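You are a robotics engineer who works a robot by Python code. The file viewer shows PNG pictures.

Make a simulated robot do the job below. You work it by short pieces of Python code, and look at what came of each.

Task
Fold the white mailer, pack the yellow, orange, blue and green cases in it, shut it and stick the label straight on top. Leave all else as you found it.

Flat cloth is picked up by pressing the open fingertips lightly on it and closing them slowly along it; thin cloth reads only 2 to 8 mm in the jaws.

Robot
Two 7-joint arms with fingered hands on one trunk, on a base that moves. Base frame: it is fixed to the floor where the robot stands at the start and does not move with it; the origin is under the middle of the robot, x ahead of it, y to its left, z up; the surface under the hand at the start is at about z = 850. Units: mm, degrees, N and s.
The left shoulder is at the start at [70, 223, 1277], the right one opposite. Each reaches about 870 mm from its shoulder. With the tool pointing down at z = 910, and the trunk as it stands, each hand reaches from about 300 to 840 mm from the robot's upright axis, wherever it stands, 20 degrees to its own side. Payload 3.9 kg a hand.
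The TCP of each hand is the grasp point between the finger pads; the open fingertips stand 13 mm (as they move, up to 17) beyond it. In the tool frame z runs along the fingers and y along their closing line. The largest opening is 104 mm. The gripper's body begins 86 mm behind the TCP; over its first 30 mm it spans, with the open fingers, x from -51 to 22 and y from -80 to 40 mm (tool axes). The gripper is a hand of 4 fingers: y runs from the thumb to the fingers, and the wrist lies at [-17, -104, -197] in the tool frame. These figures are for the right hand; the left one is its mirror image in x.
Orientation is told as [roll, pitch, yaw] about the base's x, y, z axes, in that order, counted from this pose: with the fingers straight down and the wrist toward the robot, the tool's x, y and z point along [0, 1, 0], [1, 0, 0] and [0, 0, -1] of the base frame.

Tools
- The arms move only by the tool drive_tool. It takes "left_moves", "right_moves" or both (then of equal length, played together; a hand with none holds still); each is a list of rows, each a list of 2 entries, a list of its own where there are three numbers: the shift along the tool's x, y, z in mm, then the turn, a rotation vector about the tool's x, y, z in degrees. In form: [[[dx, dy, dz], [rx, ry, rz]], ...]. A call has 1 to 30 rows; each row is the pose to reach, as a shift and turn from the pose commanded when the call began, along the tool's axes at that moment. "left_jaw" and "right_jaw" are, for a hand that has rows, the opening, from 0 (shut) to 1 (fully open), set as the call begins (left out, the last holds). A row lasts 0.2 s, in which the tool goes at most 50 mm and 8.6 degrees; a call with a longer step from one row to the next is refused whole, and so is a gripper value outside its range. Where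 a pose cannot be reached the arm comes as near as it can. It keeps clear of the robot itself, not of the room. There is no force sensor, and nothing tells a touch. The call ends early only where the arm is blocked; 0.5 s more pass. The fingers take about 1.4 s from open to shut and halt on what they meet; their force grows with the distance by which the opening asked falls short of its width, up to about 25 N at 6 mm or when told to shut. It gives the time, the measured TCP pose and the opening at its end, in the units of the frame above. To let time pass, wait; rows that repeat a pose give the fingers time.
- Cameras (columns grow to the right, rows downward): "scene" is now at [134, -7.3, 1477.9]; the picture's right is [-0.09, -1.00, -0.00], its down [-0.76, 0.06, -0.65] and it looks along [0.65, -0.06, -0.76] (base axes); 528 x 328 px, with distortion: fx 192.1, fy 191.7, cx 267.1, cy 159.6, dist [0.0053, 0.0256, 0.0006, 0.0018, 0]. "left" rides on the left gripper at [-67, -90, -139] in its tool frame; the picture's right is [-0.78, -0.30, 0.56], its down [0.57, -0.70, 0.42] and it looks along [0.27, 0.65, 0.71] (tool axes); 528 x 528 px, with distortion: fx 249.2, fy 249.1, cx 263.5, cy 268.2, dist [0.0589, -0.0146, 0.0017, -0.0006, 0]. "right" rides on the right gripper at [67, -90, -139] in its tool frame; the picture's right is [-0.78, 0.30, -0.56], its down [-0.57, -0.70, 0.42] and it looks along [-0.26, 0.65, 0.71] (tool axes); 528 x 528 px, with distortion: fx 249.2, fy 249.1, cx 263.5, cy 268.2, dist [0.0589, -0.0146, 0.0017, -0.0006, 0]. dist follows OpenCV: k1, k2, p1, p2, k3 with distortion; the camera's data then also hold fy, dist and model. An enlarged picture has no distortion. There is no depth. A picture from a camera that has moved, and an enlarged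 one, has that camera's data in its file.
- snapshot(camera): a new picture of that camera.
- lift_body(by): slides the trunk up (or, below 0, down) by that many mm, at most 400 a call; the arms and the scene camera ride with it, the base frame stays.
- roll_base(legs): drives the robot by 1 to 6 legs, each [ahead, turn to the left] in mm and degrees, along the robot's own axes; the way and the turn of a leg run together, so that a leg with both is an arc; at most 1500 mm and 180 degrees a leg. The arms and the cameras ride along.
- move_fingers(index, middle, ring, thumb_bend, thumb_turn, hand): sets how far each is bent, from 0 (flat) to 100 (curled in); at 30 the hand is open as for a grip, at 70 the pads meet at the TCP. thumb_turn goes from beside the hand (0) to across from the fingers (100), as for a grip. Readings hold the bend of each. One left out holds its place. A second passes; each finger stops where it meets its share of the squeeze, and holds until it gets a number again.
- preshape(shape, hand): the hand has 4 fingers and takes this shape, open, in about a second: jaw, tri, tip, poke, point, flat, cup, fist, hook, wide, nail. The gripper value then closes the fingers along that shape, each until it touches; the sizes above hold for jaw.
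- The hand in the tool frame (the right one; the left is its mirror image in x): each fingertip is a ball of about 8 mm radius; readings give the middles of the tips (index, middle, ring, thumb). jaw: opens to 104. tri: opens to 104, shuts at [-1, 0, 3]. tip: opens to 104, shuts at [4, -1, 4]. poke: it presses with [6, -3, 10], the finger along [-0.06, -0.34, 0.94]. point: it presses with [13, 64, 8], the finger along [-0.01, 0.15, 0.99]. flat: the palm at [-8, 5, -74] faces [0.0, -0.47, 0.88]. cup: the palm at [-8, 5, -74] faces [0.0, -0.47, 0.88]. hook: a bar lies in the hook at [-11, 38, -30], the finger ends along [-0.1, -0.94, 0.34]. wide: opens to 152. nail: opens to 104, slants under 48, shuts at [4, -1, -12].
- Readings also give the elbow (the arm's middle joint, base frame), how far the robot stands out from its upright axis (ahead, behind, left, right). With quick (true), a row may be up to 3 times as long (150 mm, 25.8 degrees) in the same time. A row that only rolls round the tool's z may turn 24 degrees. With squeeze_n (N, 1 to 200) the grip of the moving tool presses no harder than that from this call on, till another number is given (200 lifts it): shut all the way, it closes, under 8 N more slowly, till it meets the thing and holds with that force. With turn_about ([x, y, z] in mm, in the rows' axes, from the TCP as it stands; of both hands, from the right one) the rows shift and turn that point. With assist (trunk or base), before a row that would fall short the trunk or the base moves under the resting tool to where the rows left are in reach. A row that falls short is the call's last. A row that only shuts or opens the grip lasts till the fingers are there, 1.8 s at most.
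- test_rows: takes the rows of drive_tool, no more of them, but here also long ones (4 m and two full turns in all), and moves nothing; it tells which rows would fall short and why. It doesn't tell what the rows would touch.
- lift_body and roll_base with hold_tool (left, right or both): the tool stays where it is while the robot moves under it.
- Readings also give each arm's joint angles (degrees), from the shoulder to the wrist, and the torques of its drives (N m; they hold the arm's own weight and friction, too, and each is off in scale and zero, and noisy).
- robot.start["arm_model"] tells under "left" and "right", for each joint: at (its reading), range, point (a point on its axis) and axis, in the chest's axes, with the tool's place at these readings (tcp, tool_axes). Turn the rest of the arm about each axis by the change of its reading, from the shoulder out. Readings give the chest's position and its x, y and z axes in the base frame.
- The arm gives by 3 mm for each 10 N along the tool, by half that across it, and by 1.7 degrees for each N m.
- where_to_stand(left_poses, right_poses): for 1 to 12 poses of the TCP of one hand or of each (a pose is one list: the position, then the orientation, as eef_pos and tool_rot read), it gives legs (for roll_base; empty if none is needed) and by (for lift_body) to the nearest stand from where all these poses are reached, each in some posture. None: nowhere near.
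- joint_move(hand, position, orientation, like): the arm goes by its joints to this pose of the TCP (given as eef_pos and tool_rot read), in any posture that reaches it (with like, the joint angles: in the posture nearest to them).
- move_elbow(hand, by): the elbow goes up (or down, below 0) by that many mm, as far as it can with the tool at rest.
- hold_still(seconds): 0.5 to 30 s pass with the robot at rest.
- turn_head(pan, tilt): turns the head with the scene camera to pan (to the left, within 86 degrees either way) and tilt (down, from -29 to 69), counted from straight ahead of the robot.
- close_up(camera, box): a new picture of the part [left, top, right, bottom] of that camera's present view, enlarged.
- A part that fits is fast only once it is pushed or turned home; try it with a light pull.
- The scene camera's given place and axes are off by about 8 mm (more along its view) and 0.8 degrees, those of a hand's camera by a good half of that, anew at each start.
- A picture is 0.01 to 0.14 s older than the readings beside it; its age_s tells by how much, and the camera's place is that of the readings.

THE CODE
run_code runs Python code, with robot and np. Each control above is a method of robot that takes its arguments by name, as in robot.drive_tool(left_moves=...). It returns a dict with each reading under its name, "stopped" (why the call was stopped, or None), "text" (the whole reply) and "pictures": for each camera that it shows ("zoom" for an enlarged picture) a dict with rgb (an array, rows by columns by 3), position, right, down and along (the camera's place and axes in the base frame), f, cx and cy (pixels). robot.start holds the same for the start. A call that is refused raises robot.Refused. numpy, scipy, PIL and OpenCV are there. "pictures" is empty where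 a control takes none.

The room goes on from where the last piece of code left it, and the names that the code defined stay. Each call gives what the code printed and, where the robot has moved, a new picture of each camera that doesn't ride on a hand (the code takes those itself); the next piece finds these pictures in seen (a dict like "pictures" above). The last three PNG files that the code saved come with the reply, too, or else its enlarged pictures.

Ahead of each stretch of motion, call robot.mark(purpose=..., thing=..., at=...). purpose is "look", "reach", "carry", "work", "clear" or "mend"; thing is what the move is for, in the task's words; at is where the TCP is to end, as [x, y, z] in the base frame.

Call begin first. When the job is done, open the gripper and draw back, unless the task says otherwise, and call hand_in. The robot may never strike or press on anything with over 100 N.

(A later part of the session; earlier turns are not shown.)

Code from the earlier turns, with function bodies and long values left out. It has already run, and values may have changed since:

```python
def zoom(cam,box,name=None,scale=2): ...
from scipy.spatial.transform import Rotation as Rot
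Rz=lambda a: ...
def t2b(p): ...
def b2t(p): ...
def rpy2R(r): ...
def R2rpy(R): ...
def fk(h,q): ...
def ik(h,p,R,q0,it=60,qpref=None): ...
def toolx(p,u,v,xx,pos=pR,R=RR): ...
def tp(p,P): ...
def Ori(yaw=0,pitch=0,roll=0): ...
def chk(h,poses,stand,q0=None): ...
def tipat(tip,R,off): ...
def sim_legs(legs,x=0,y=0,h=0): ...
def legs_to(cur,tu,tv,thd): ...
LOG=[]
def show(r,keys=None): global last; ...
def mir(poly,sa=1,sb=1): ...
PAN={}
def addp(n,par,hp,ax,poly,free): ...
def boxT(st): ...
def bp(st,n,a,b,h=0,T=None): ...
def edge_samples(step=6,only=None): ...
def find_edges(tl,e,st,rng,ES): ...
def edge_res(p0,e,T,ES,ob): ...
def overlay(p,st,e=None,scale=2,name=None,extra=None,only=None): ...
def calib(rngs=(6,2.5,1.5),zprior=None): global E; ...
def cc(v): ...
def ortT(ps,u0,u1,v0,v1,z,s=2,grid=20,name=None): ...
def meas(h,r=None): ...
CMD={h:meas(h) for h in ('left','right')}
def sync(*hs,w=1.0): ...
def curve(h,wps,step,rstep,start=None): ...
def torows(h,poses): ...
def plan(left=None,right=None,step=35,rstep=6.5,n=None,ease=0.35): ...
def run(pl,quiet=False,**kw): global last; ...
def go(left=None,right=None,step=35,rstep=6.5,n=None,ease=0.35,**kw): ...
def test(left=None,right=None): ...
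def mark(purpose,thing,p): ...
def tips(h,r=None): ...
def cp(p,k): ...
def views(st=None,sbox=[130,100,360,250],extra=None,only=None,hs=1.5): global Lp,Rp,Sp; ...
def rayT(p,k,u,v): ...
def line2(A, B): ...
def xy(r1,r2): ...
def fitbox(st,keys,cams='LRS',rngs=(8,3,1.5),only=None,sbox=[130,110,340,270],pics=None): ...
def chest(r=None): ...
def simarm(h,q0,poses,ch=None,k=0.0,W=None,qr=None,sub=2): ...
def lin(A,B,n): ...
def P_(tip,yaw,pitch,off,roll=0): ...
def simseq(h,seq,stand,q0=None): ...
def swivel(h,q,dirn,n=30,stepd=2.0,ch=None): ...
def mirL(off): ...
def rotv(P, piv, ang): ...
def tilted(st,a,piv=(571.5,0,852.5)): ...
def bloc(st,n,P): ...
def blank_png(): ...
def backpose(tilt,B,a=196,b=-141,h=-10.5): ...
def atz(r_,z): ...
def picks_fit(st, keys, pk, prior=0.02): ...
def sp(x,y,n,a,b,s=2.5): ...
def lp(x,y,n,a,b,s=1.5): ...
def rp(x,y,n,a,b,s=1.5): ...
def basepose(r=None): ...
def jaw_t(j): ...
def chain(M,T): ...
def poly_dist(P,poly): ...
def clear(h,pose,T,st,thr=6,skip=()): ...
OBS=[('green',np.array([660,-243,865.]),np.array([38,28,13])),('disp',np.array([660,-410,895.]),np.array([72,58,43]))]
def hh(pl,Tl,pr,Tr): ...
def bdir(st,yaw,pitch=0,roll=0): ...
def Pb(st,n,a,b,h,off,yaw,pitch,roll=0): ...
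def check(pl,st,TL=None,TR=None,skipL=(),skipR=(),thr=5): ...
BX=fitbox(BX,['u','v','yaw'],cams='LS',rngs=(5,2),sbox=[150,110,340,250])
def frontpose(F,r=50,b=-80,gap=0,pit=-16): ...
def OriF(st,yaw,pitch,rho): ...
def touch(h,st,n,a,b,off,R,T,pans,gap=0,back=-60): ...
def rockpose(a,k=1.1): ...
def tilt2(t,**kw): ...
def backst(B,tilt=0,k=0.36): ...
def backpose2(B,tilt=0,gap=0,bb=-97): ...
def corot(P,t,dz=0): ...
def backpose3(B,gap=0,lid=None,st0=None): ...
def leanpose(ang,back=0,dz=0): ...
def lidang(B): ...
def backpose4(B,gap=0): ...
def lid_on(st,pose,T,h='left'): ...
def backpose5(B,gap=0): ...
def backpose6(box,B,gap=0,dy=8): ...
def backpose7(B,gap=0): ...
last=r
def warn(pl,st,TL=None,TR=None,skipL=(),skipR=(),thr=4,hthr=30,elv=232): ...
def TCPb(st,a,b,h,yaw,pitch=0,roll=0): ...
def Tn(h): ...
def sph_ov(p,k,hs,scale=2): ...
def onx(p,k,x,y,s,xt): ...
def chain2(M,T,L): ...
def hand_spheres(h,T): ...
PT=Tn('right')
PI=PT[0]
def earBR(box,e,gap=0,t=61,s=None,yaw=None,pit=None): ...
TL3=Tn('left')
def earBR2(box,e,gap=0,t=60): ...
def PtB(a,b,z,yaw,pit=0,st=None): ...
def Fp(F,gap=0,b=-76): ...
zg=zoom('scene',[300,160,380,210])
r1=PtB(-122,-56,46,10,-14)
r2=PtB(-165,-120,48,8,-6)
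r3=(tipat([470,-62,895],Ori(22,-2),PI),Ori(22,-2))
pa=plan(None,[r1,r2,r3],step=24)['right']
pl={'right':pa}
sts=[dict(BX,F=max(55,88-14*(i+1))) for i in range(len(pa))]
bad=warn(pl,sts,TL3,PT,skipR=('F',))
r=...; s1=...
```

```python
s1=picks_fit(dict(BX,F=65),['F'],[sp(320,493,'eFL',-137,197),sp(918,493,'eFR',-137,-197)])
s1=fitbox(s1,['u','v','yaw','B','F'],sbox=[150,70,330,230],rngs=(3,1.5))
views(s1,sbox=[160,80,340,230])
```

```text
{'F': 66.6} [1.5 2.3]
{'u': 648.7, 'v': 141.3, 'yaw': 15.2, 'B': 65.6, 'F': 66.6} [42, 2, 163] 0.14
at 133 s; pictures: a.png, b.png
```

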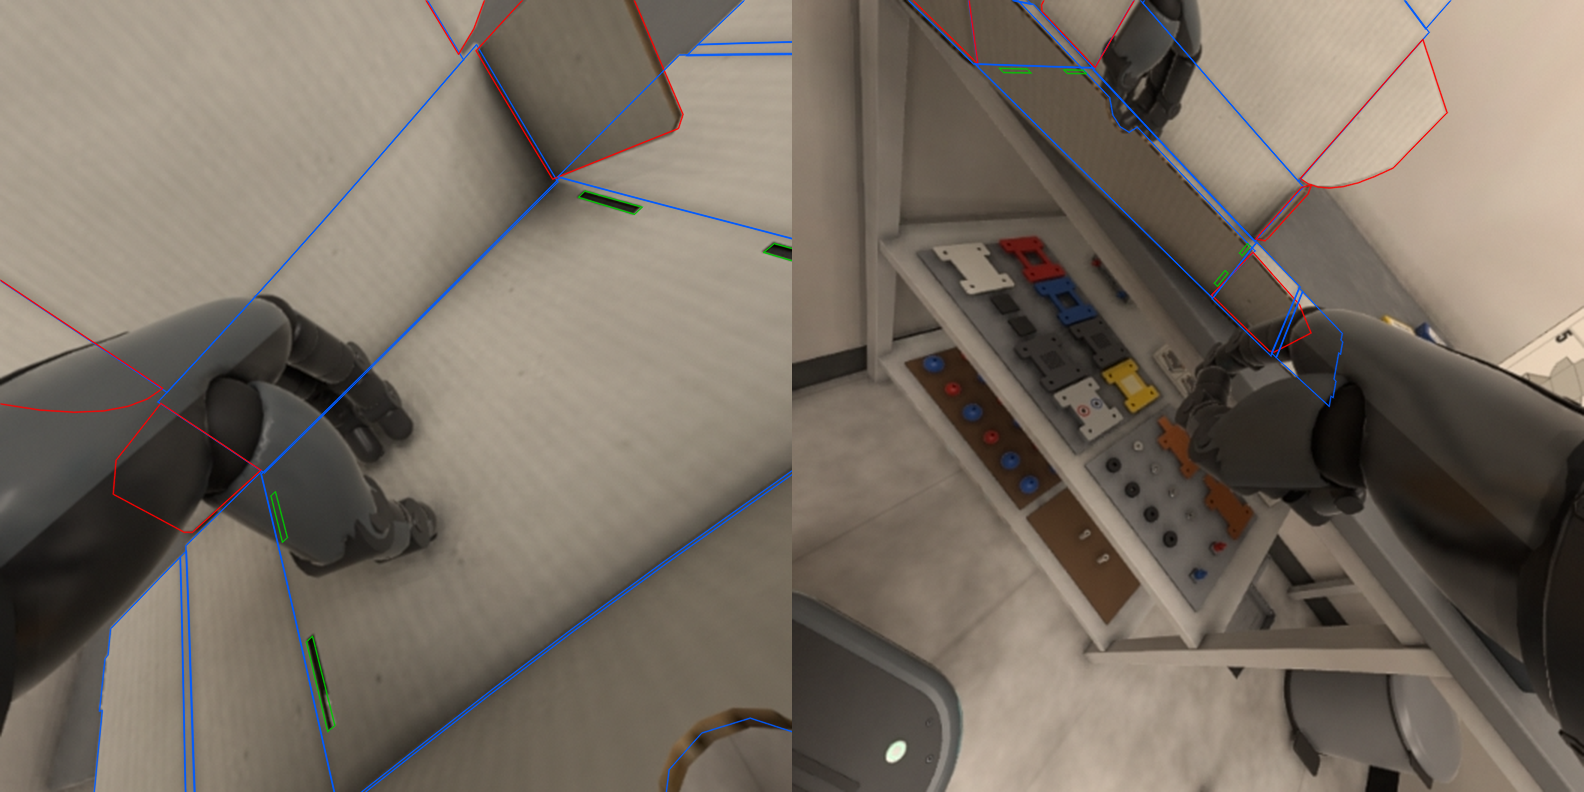

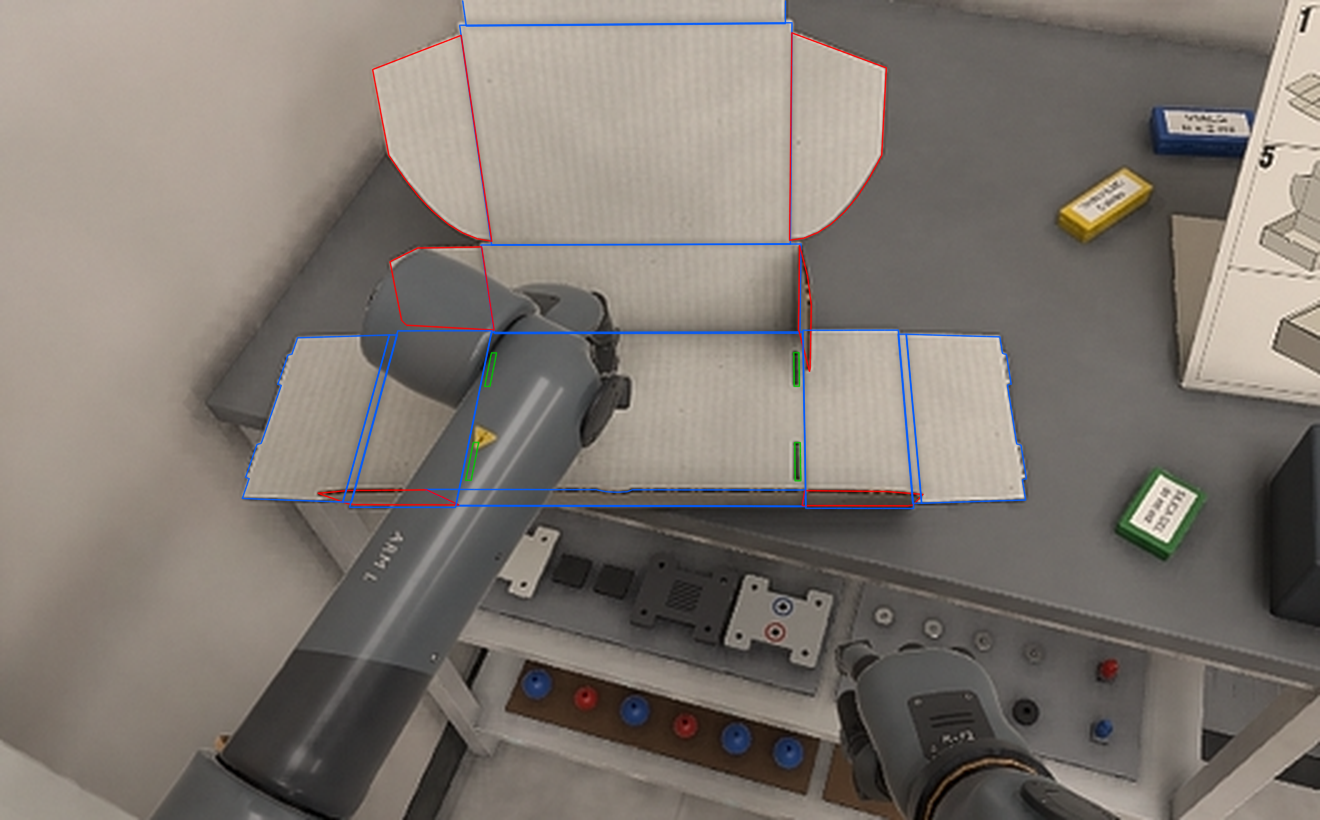

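```python
BX.update({k:s1[k] for k in ('u','v','yaw','B','F')})
OBS[0]=('green',np.array([650.,-238,865]),np.array([35,29,13])); OBS[1]=('disp',np.array([655.,-390,895]),np.array([70,84,43]))
def Fpin(st,b,pit,s=47,dz=0): return (bp(st,'F',-80.5-s,b,-0.85)+[0,0,dz],bdir(st,0,pit))
gF=Fpin(BX,35,-16)
l1=(CMD['left'][0]+[-4,0,30],CMD['left'][1]); l2=TCPb(BX,-35,38,88,-5,-6); l3=TCPb(BX,-104,35,101,0,-14); l4=(gF[0]-gF[1][:,2]*25,gF[1])
pl=plan([l1,l2,l3,l4,gF],step=32)
n=len(pl['left']); TLs=[jaw_t(min(.6,.3+.12*i)) for i in range(n)]
bad=warn(pl,BX,TLs,PT,skipL=('base','table'),thr=3)
if not bad:
    mark('reach','white mailer (front wall)',gF[0])
    r=run(pl,left_jaw=0.6)
    r=run({'left':[gF]},left_jaw=0.0)
    s1=fitbox(dict(BX,F=70),['u','v','yaw','B','F'],sbox=[150,70,330,230],rngs=(6,3,1.5))
    views(s1,sbox=[160,80,340,230]); print(r['left_fingertips'])
```

```text
left q [-14.  14. -32. 118. -25. -54.  38.] el [  49.  158. 1003.] max v 195 err 0 rows 9
t=135.5 stopped=None
 left: p=[544.  149.9 897.9] rpy=[  0.1 -15.7  15.1] w=60.5 jaw bend=[46.0, 46.0, 47.0, 48.0, 100.0] q=[-15  13 -31 118 -25 -54  36] el=[  51.  152. 1001.]
 right: p=[423.2 -95.3 895. ] rpy=[ 0.2 -2.2 22.2] w=0.0 point bend=[29.0, 100.0, 100.0, 99.0, 88.0] q=[-14  40 -63 137 -30 -76  63] el=[ 228. -482. 1050.]
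 base=[ 110.7 -113.7] hd=15.7 chest z=1285.1
 dev left [1.5 0.9 0.4] [ 0.   0.3 -0.1]
t=138.6 stopped=None
 left: p=[543.9 149.8 898.2] rpy=[  0.1 -15.9  15. ] w=0.0 jaw bend=[71.0, 71.0, 71.0, 68.0, 100.0] q=[-15  13 -31 118 -25 -54  36] el=[  51.  152. 1001.]
 right: p=[422.9 -95.4 895.1] rpy=[ 0.2 -2.2 22.2] w=0.0 point bend=[29.0, 100.0, 100.0, 99.0, 88.0] q=[-14  40 -63 137 -30 -76  63] el=[ 228. -482. 1050.]
 base=[ 110.7 -113.7] hd=15.7 chest z=1285.1
 dev left [1.4 0.8 0.7] [ 0.1  0.1 -0.2]
{'u': 647.5, 'v': 141.6, 'yaw': 15.6, 'B': 65.7, 'F': 71.0} [30, 27, 205] 0.19
[[-7.1, 2.8, 4.5], [11.0, 4.4, 2.7], [29.9, 3.2, 1.0], [-0.2, -9.5, 1.4]]
at 139 s; pictures: scene, a.png, b.png
```

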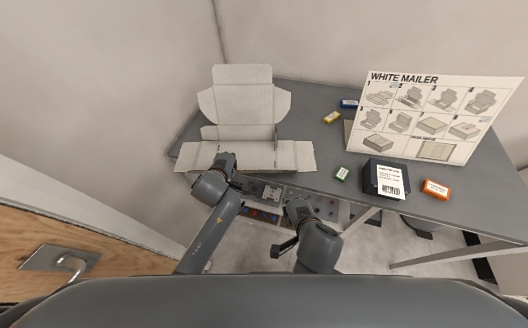

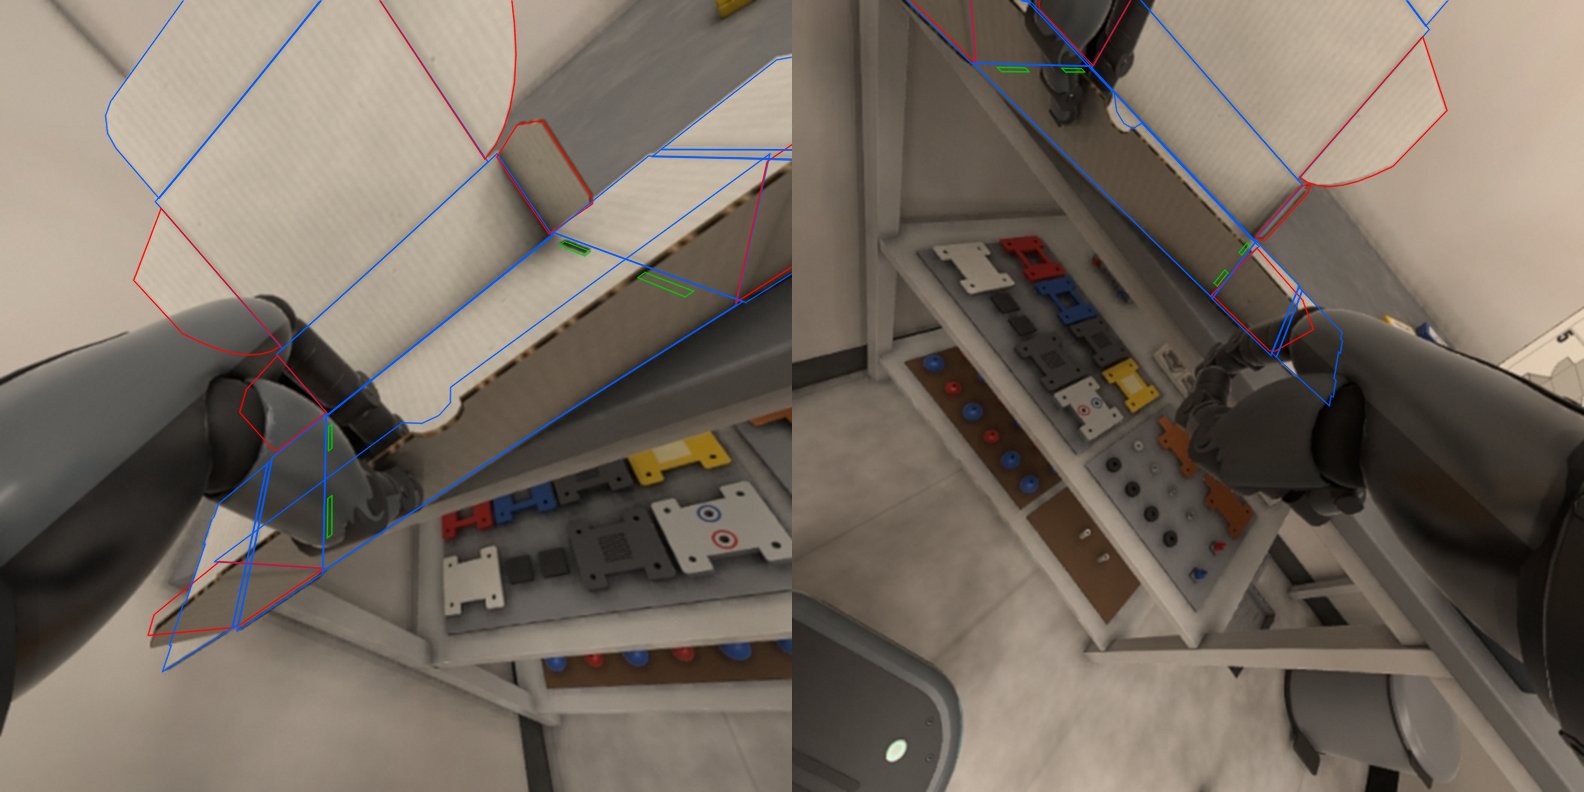

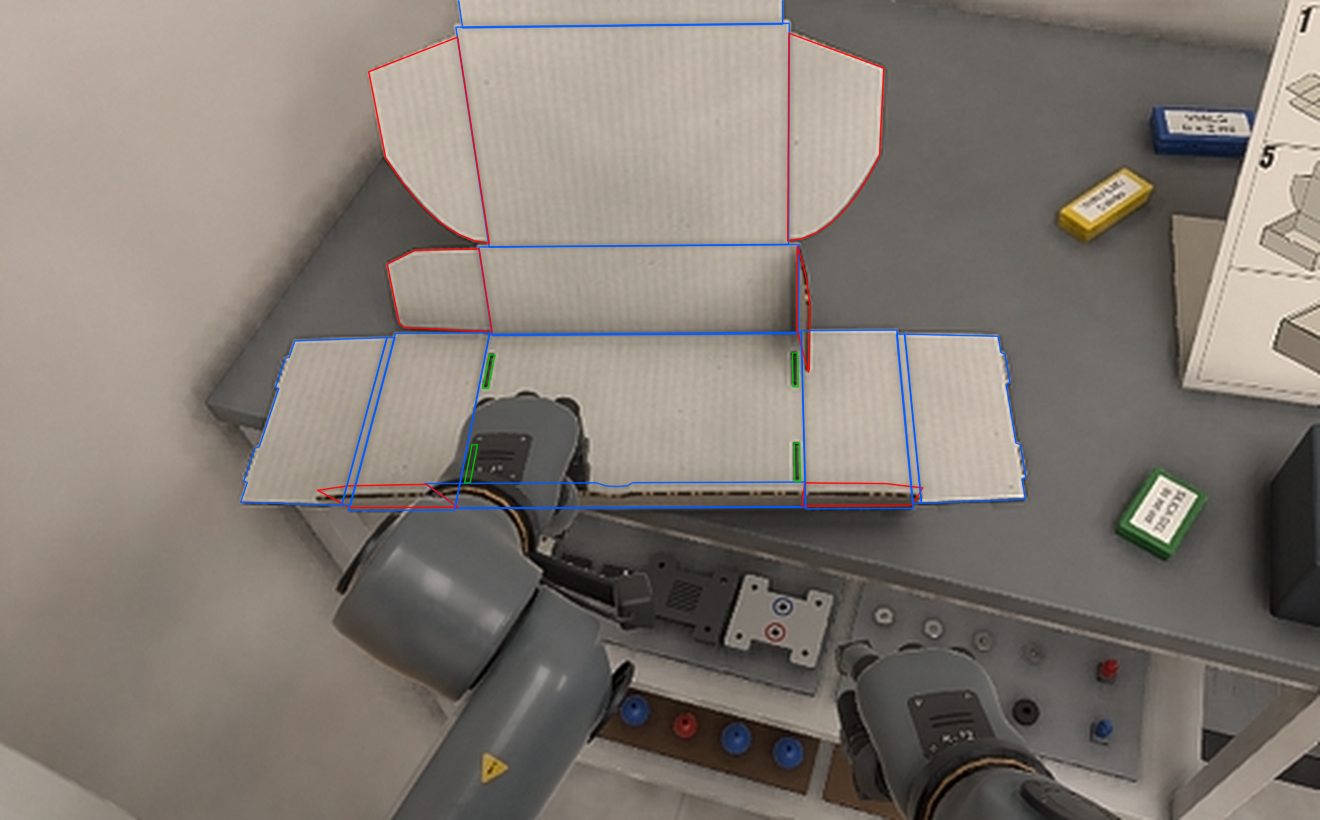

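```python
BX.update({k:s1[k] for k in ('u','v','yaw','B')}); BX['F']=66.5
loc=bloc(BX,'F',CMD['left'][0])[0]; print(loc)
tgt=dict(BX,u=650.,v=100.,yaw=-6.,F=88)
pls=[];sts=[];n=9
for i in range(1,n+1):
    f=i/n; f=0.6*f+0.4*(3*f*f-2*f**3)
    s={k:(BX[k]+(tgt[k]-BX[k])*f) for k in BX}
    pls.append((bp(s,'F',*loc)+[0,0,2.5*np.sin(np.pi*f)-1.0*f],bdir(s,0,-16+28*f))); sts.append(s)
pl={'left':pls}
bad=warn(pl,sts,None,PT,skipL=('F',))
if not bad:
    mark('carry','white mailer',pls[-1][0])
    r=run(pl)
    views(tgt,sbox=[160,80,360,230])
```

```text
[-126.96415534   35.01406422    0.48166259]
left q [ 12.  19. -28. 110.  17. -86.  14.] el [ 181.  218. 1018.] max v 218 err 0 rows 9
t=140.9 stopped=None
 left: p=[573.8 145.1 900.6] rpy=[ 0.  12.2 -6. ] w=0.0 jaw bend=[70.0, 71.0, 72.0, 68.0, 100.0] q=[ 12  18 -27 109  17 -86  14] el=[ 181.  217. 1017.]
 right: p=[423.2 -95.3 894.9] rpy=[ 0.2 -2.2 22.2] w=0.0 point bend=[29.0, 100.0, 100.0, 99.0, 88.0] q=[-14  40 -63 137 -30 -76  63] el=[ 224. -481. 1050.]
 base=[ 110.7 -113.7] hd=15.7 chest z=1285.6
 dev left [1.5 1.3 0.7] [ 0.   0.2 -0. ]
at 141 s; pictures: scene, a.png, b.png
```

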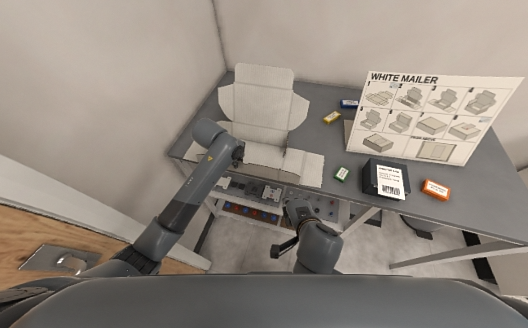

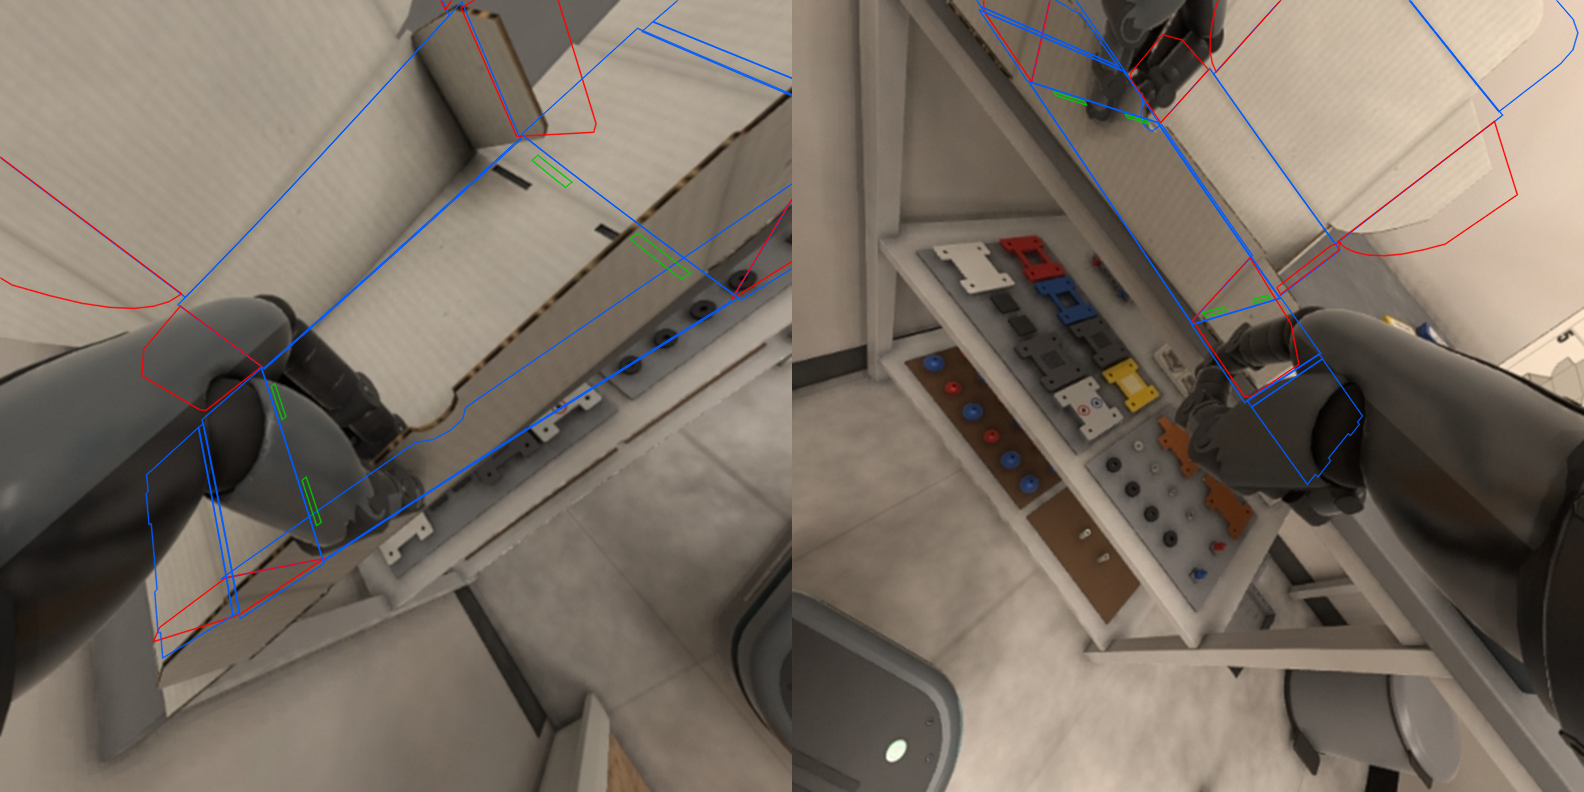

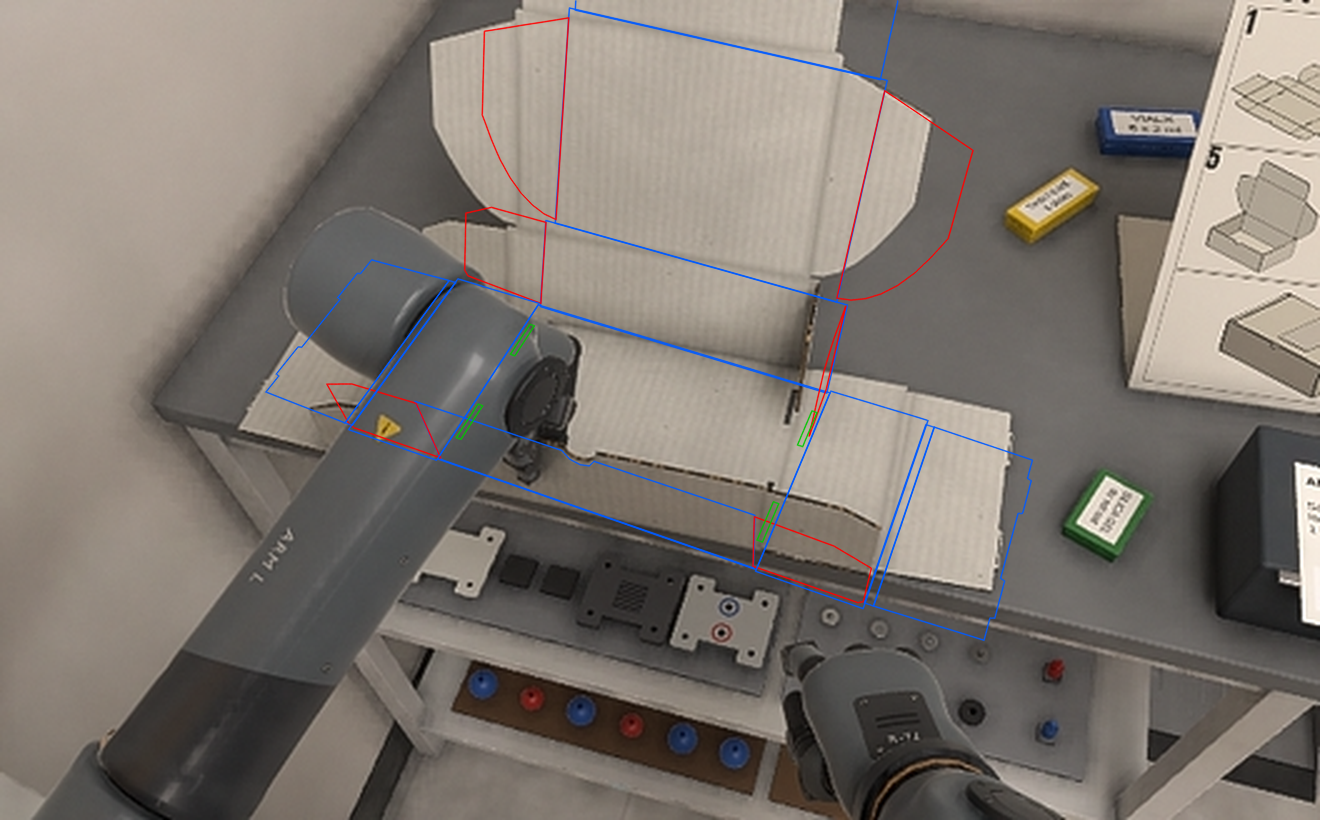

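```python
s1=picks_fit(dict(tgt,u=655,v=112,yaw=3,F=94),['u','v','yaw','F','B','roll','pitch','z'],[sp(240,430,'iL',-75,277),sp(992,589,'iR',-75,-277),sp(1010,414,'iR',75,-277),lp(512,177,'base',42.5,-118),sp(880,525,'eFR',-137,-197),sp(311,408,'eFL',-137,197),sp(431,44,'dL',282,178),sp(932,120,'dR',282,-178),lp(162,683,'eFL',-137,197),lp(546,131,'eBR',85,-196)])
s1=fitbox(s1,['u','v','yaw','B','F','roll','pitch','z'],sbox=[150,70,330,230],rngs=(4,2,1.5))
views(s1,sbox=[160,80,360,230]); print(last['left_fingertips']); print(bloc(s1,'F',tips('left')).round(1))
```

```text
{'u': 651.0, 'v': 110.4, 'yaw': 1.5, 'F': 92.2, 'B': 65.2, 'roll': -0.3, 'pitch': 0.3, 'z': 853.5} [0.3 0.6 1.3 1.8 0.7 0.8 0.3 2.1 0.7 1.7]
{'u': 648.9, 'v': 110.2, 'yaw': 1.5, 'B': 65.4, 'F': 55.5, 'roll': -0.1, 'pitch': 0.4, 'z': 856.1} [29, 9, 150] 0.15
[[-6.8, 4.3, 3.9], [11.0, 2.1, 2.3], [29.7, -0.5, -1.1], [-0.7, -10.0, 1.4]]
[[-107.8   29.2   29.5]
 [-109.2   46.8   31.1]
 [-112.1   65.4   33.8]
 [-119.3   36.9   22.3]]
at 141 s; pictures: a.png, b.png
```

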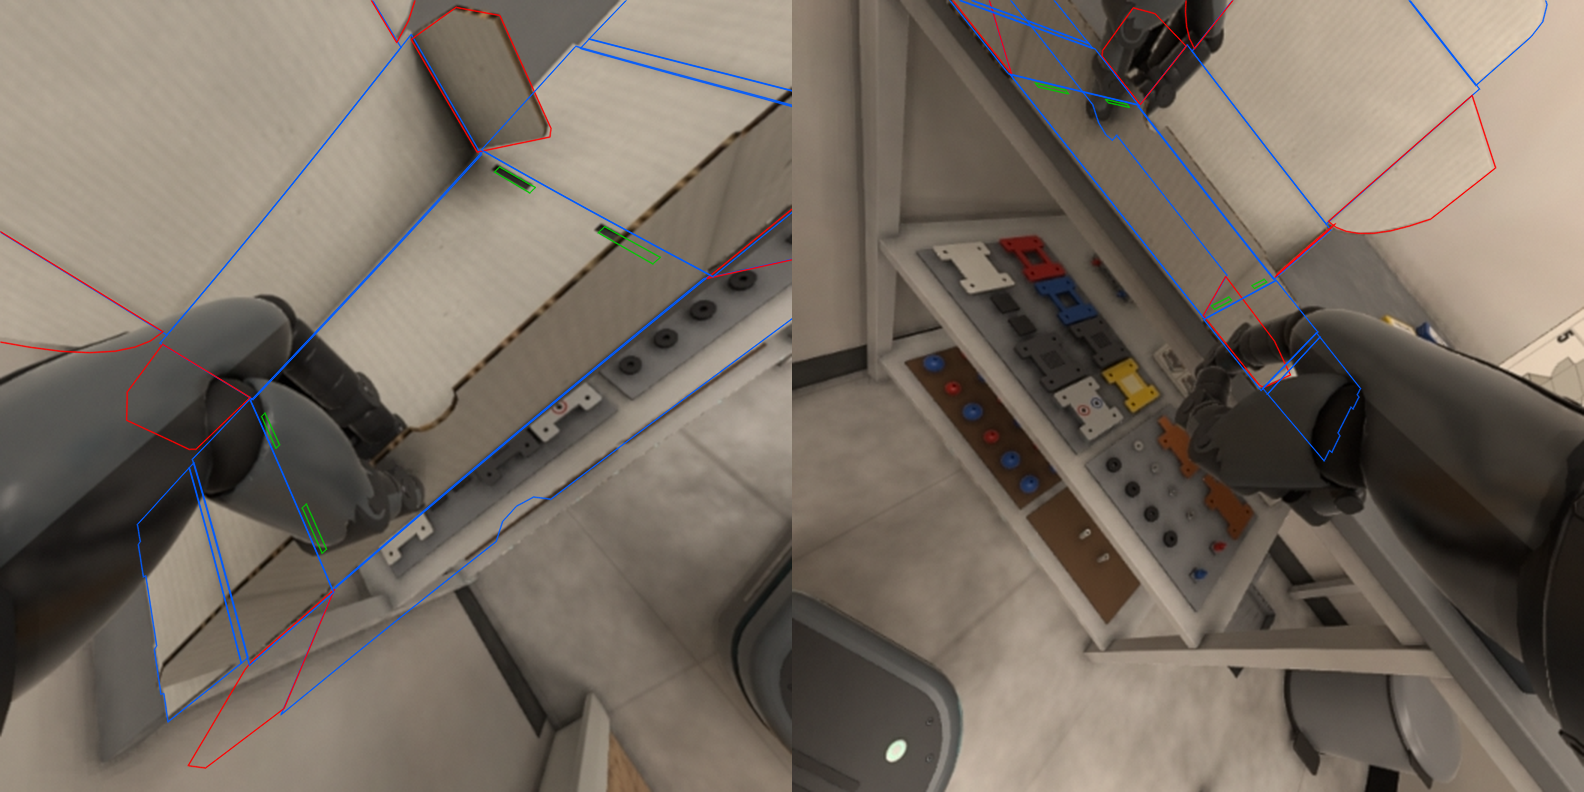

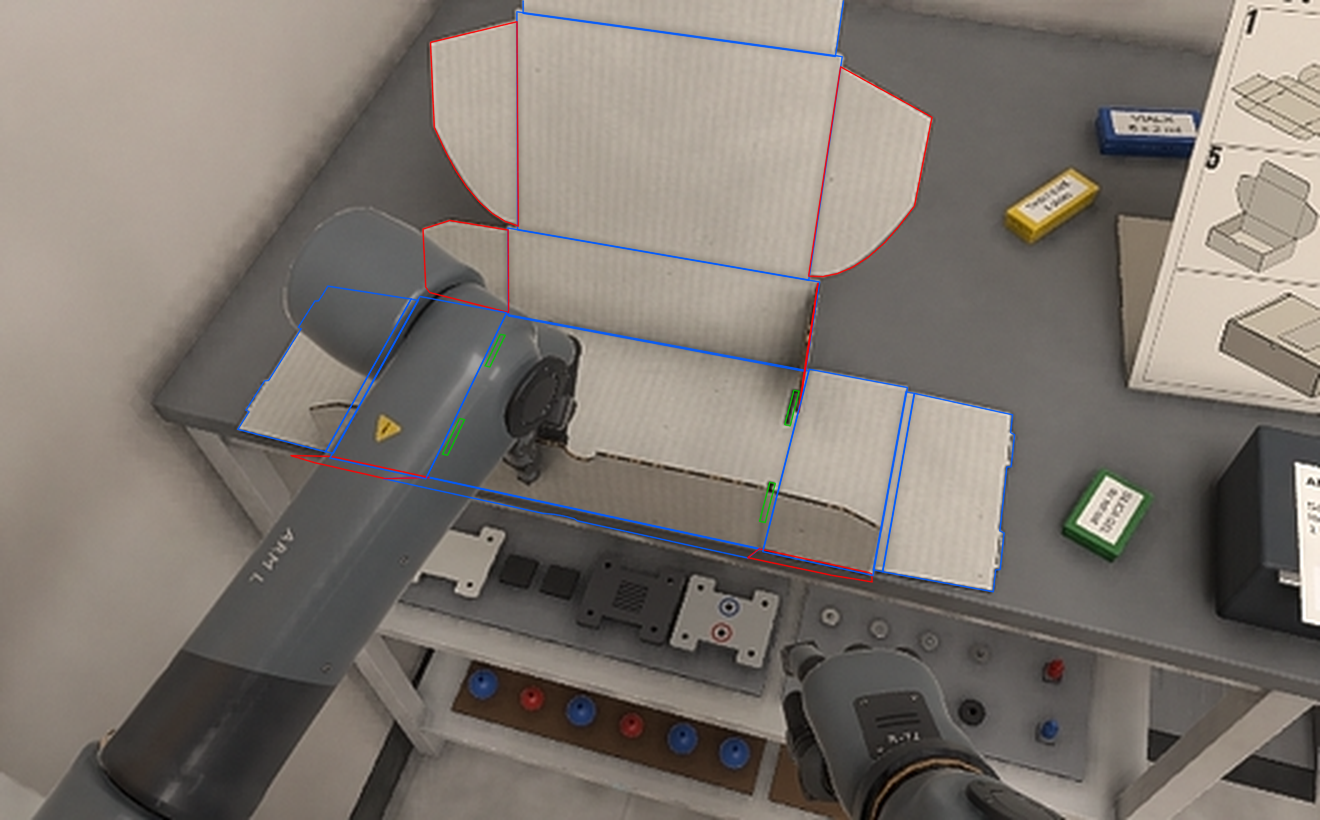

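```python
BX.update(u=650.,v=110.3,yaw=1.5,F=92.2,B=65.4)
def rot_about(pose,P0,ax,deg):
    Rm=Rot.from_rotvec(np.array(ax)/np.linalg.norm(ax)*np.radians(deg)).as_matrix(); return (P0+Rm@(pose[0]-P0),Rm@pose[1])
hinge=bp(BX,'base',-80.5,0,-0.85); bax=Rz(BX['yaw'])[:,1]
hF=rot_about(CMD['left'],hinge,bax,-5.5); hF=(hF[0]+[0,0,-3.0],hF[1])
print(hF[0].round(1),R2rpy(hF[1]).round(1))
def earFR(box,e,gap=0,t=60):
    st=dict(box,eFR=e); s=np.interp(e,[0,90,150],[42,46,48])
    R=bdir(st,np.interp(e,[0,40,90,130,162],[24,36,66,88,98]),np.interp(e,[0,90,160],[-4,-6,-6]))
    return touch('right',st,'eFR',-80.5-s,-120.7-t,PI,R,PT,('eFR',),gap,back=-40)+(st,)
B2=dict(BX,F=86.7)
es=[8,21,34,47,60,73,86,98,110,122,134,145,155,162]
w0=earFR(B2,0,10)[0]
pa=plan(None,[w0],n=3)['right']; sts=[B2]*3
for e in es:
    p,c,s=earFR(B2,e,-0.5); pa.append(p); sts.append(s); print(e,c,bloc(s,'base',p[0]+p[1]@PI).round(),R2rpy(p[1]).round())
pl={'left':lin(CMD['left'],hF,2)+[hF]*(len(pa)-2),'right':pa}
bad=warn(pl,sts,None,PT,skipL=('F',),skipR=('eFR',),thr=3)
def steps(pl):
    for h,ps in pl.items():
        Q=[CMD[h]]+ps; print(h,'max step',round(max(np.linalg.norm(Q[i+1][0]-Q[i][0]) for i in range(len(ps))),1),round(max(np.degrees(Rot.from_matrix(Q[i+1][1]@Q[i][1].T).magnitude()) for i in range(len(ps))),1))
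steps(pl)
```

```text
[567.8 143.7 897.1] [ 0.7  6.5 -5.9]
8 eFR:idx2 [[ -83. -181.   42.]] [ 0. -4. 28.]
21 eFR:idx3 [[ -69. -180.   43.]] [ 0. -4. 32.]
34 eFR:idx3 [[ -56. -175.   44.]] [-0. -5. 36.]
47 eFR:idx3 [[ -45. -167.   45.]] [ 0. -5. 42.]
60 eFR:idx3 [[ -35. -157.   47.]] [ 0. -5. 50.]
73 eFR:idx3 [[ -28. -146.   48.]] [ 0. -6. 57.]
86 eFR:idx3 [[ -24. -133.   48.]] [ 0. -6. 65.]
98 eFR:idx3 [[ -23. -120.   49.]] [ 0. -6. 72.]
110 eFR:idx3 [[ -24. -108.   49.]] [-0. -6. 78.]
122 eFR:idx3 [[-28. -96.  49.]] [-0. -6. 85.]
134 eFR:idx3 [[-35. -85.  49.]] [ 0. -6. 91.]
145 eFR:idx3 [[-42. -76.  49.]] [-0. -6. 94.]
155 eFR:idx3 [[-51. -70.  49.]] [ 0. -6. 97.]
162 eFR:idx3 [[-57. -66.  49.]] [  0.  -6. 100.]
left q [  8.  21. -29. 113.  15. -79.  16.] el [ 156.  226. 1017.] max v 226 err 0 rows 17
right q [ 45.  52. -63. 104.  88. -44. -37.] el [ 483. -430. 1172.] max v -430 err 0 rows 17
left max step 2.6 2.8
right max step 33.0 7.8
at 141 s; pictures: none, as the robot has not moved
```

```python
mark('work','white mailer (front right ear)',pa[-1][0])
r=run(pl)
views(dict(B2,eFR=160),sbox=[160,80,360,230]); print(r['left_fingertips'],r['left_joint torques'])
```

```text
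t=144.8 stopped=None
 left: p=[569.9 143.4 899.7] rpy=[ 0.9  6.4 -5.5] w=0.0 jaw bend=[71.0, 71.0, 72.0, 68.0, 100.0] q=[  7  19 -28 113  13 -80  14] el=[ 157.  216. 1014.]
 right: p=[617.4 -14.2 898.6] rpy=[ 0.2 -6.  99.4] w=0.0 point bend=[29.0, 100.0, 100.0, 99.0, 88.0] q=[ 46  52 -63 104  89 -44 -37] el=[ 486. -427. 1175.]
 base=[ 110.7 -113.7] hd=15.7 chest z=1286.0
 dev left [ 2.1 -0.3  2.6] [ 0.2 -0.2  0.4]
 dev right [ 1.6 -0.5 -0.6] [-0.   0.2 -0.1]
[[-6.8, 4.3, 3.9], [11.0, 2.1, 2.3], [29.4, 0.2, 0.0], [0.1, -10.2, 2.3]] [8.03, 0.99, 2.17, 5.86, -0.36, 0.22, -0.08]
at 145 s; pictures: scene, a.png, b.png
```

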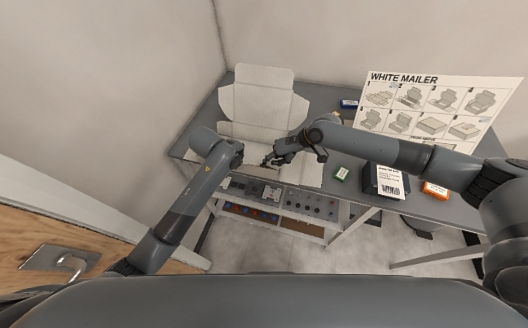

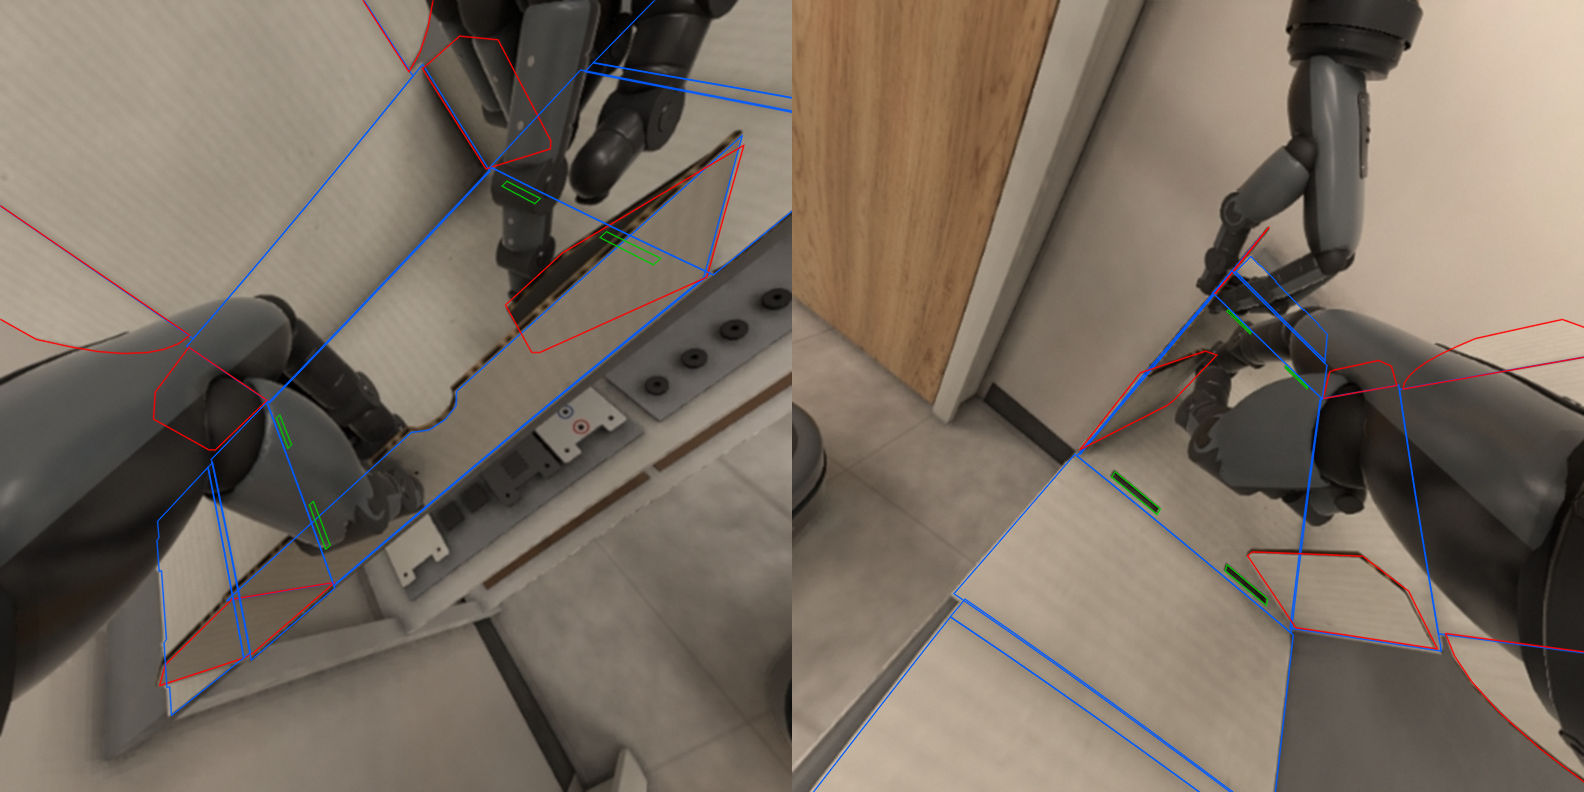

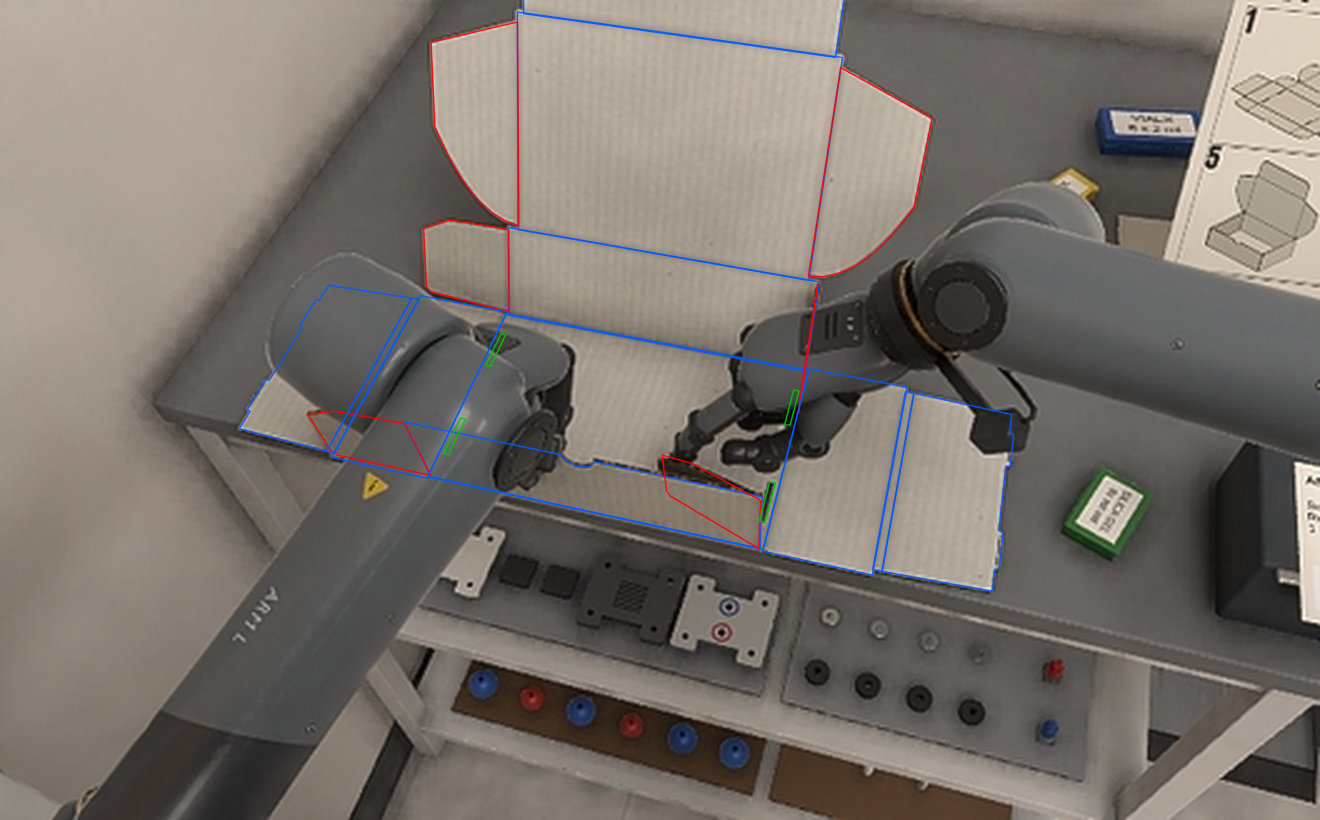

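```python
BX.update(F=87.5,eFR=85)
TP=np.array([17.5,17,-30.])
def earpress(B,gap=0):
    st=dict(BX,B=B); R=bdir(st,90,-9)
    P=bp(st,'eBR',80+62,-120.7-66,-0.85); N_,C,Rr_=hand_spheres('right',PT); Rm,t=boxT(st)['eBR']; z=30
    for it in range(30):
        p=tipat(P+[0,0,z],R,TP); d=poly_dist((p+C@R.T-t)@np.linalg.inv(Rm).T,PAN['eBR']['poly'])*st['scale']-Rr_; k=d.argmin()
        if abs(d[k]-gap)<.2: break
        z-=(d[k]-gap)*.9
    return (p,R),N_[k],st
for B in (65,72,79,85,90):
    p,c,s=earpress(B); print(B,c,bloc(s,'base',p[0]+PT@p[1].T).round().tolist(),clear('right',p,PT,s,8))
wp=[PtB(-42,-76,52,94,-6),PtB(-28,-95,66,92,-6),PtB(-14,-100,88,90,-7),earpress(65,12)[0]]
pa=plan(None,wp,step=24)['right']; sts=[BX]*len(pa)
for B in (68,74,80,85,89.5):
    p,c,s=earpress(B); pa.append(p); sts.append(s)
pl={'right':pa}; bad=warn(pl,sts,None,PT,skipR=('eBR',),thr=3); steps(pl)
print([bloc(BX,'base',p+R@PI).round().tolist() for p,R in pa])
```

```text
65 th3 [[51.0, -81.0, 68.0], [74.0, -154.0, 114.0], [93.0, -158.0, 119.0], [46.0, -113.0, 91.0]] {'eBR': 'th3:0'}
72 th3 [[41.0, -81.0, 64.0], [64.0, -154.0, 109.0], [83.0, -158.0, 114.0], [36.0, -113.0, 87.0]] {'eBR': 'th3:0'}
79 th3 [[32.0, -81.0, 58.0], [55.0, -154.0, 104.0], [74.0, -158.0, 109.0], [26.0, -113.0, 81.0]] {'eBR': 'th3:0'}
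85 th3 [[25.0, -81.0, 53.0], [48.0, -154.0, 98.0], [67.0, -158.0, 103.0], [19.0, -113.0, 76.0]] {'eBR': 'th3:0', 'dR': 'palm:-1'}
90 mid2 [[19.0, -81.0, 49.0], [42.0, -154.0, 94.0], [61.0, -158.0, 99.0], [13.0, -113.0, 72.0]] {'lid': 'palm:6', 'eBR': 'mid2:0', 'dR': 'palm:-9'}
 row 0 L {} R {'eFR': 'th2:-2'} idx1-idx2:85
 row 10 L {} R {'dR': 'palm:-1'} idx1-idx2:114
 row 11 L {} R {'dR': 'palm:-8'} idx1-idx2:112
right q [ 43.  48. -55.  92.  93. -45. -43.] el [ 480. -420. 1158.] max v -407 err 0 rows 12
right max step 23.5 3.8
[[[-43.0, -75.0, 52.0]], [[-32.0, -91.0, 61.0]], [[-21.0, -99.0, 81.0]], [[-6.0, -100.0, 88.0]], [[12.0, -96.0, 88.0]], [[33.0, -90.0, 85.0]], [[51.0, -81.0, 81.0]], [[47.0, -81.0, 67.0]], [[39.0, -81.0, 62.0]], [[31.0, -81.0, 57.0]], [[25.0, -81.0, 53.0]], [[20.0, -81.0, 49.0]]]
at 145 s; pictures: none, as the robot has not moved
```

```python
def earpress(B,gap=0):
    st=dict(BX,B=B); R=bdir(st,72,-9)
    P=bp(st,'eBR',80+62,-120.7-66,-0.85); N_,C,Rr_=hand_spheres('right',PT); Rm,t=boxT(st)['eBR']; z=30
    for it in range(30):
        p=tipat(P+[0,0,z],R,TP); d=poly_dist((p+C@R.T-t)@np.linalg.inv(Rm).T,PAN['eBR']['poly'])*st['scale']-Rr_; k=d.argmin()
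        if abs(d[k]-gap)<.2: break
        z-=(d[k]-gap)*.9
    return (p,R),N_[k],st
for B in (65,79,90):
    p,c,s=earpress(B); print(B,c,bloc(s,'base',p[0]+PT@p[1].T).round().tolist(),clear('right',p,PT,s,8))
wp=[PtB(-42,-76,52,94,-6),PtB(-28,-95,66,90,-6),PtB(-12,-100,88,84,-7),earpress(65,12)[0]]
pa=plan(None,wp,step=24)['right']; sts=[dict(BX,eFR=140),dict(BX,eFR=115)]+[BX]*(len(pa)-2)
for B in (68,74,80,85,89.5):
    p,c,s=earpress(B); pa.append(p); sts.append(s)
pl={'right':pa}; bad=warn(pl,sts,None,PT,skipR=('eBR','eFR'),thr=3); steps(pl)
if not bad:
    mark('work','white mailer (back wall upright)',pa[-1][0])
    r=run(pl)
    views(dict(BX,B=88),sbox=[160,80,360,230])
```

```text
65 th3 [[65.0, -85.0, 68.0], [65.0, -161.0, 114.0], [82.0, -170.0, 119.0], [50.0, -114.0, 91.0]] {'eBR': 'th3:0'}
79 th3 [[46.0, -85.0, 58.0], [45.0, -161.0, 104.0], [62.0, -170.0, 109.0], [31.0, -114.0, 81.0]] {'eBR': 'th3:0'}
90 mid1 [[33.0, -85.0, 49.0], [32.0, -161.0, 94.0], [49.0, -170.0, 99.0], [18.0, -114.0, 72.0]] {'eBR': 'mid1:0', 'dR': 'palm:-1'}
 row 11 L {} R {'dR': 'palm:-0'} idx1-idx2:121
right q [ 38.  53. -60. 103.  65. -34.  -7.] el [ 463. -448. 1156.] max v -438 err 0 rows 12
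right max step 23.1 4.8
at 145 s; pictures: none, as the robot has not moved
```

```python
mark('work','white mailer (back wall upright)',pa[-1][0])
r=run(pl)
views(dict(BX,B=88),sbox=[160,80,360,230])
```

```text
t=147.7 stopped=None
 left: p=[569.8 143.5 899.8] rpy=[ 0.9  6.4 -5.5] w=0.0 jaw bend=[71.0, 71.0, 72.0, 68.0, 100.0] q=[  7  19 -28 113  13 -80  14] el=[ 156.  216. 1013.]
 right: p=[681.6 -33.9 897.5] rpy=[ 0.2 -9.  73.5] w=95.9 point bend=[30.0, 100.0, 100.0, 100.0, 88.0] q=[ 40  54 -62 103  66 -32  -6] el=[ 468. -449. 1159.]
 base=[ 110.7 -113.7] hd=15.7 chest z=1286.3
 dev right [-0.1  0.4  0.9] [0.1 0.2 0. ]
at 148 s; pictures: scene, a.png, b.png
```

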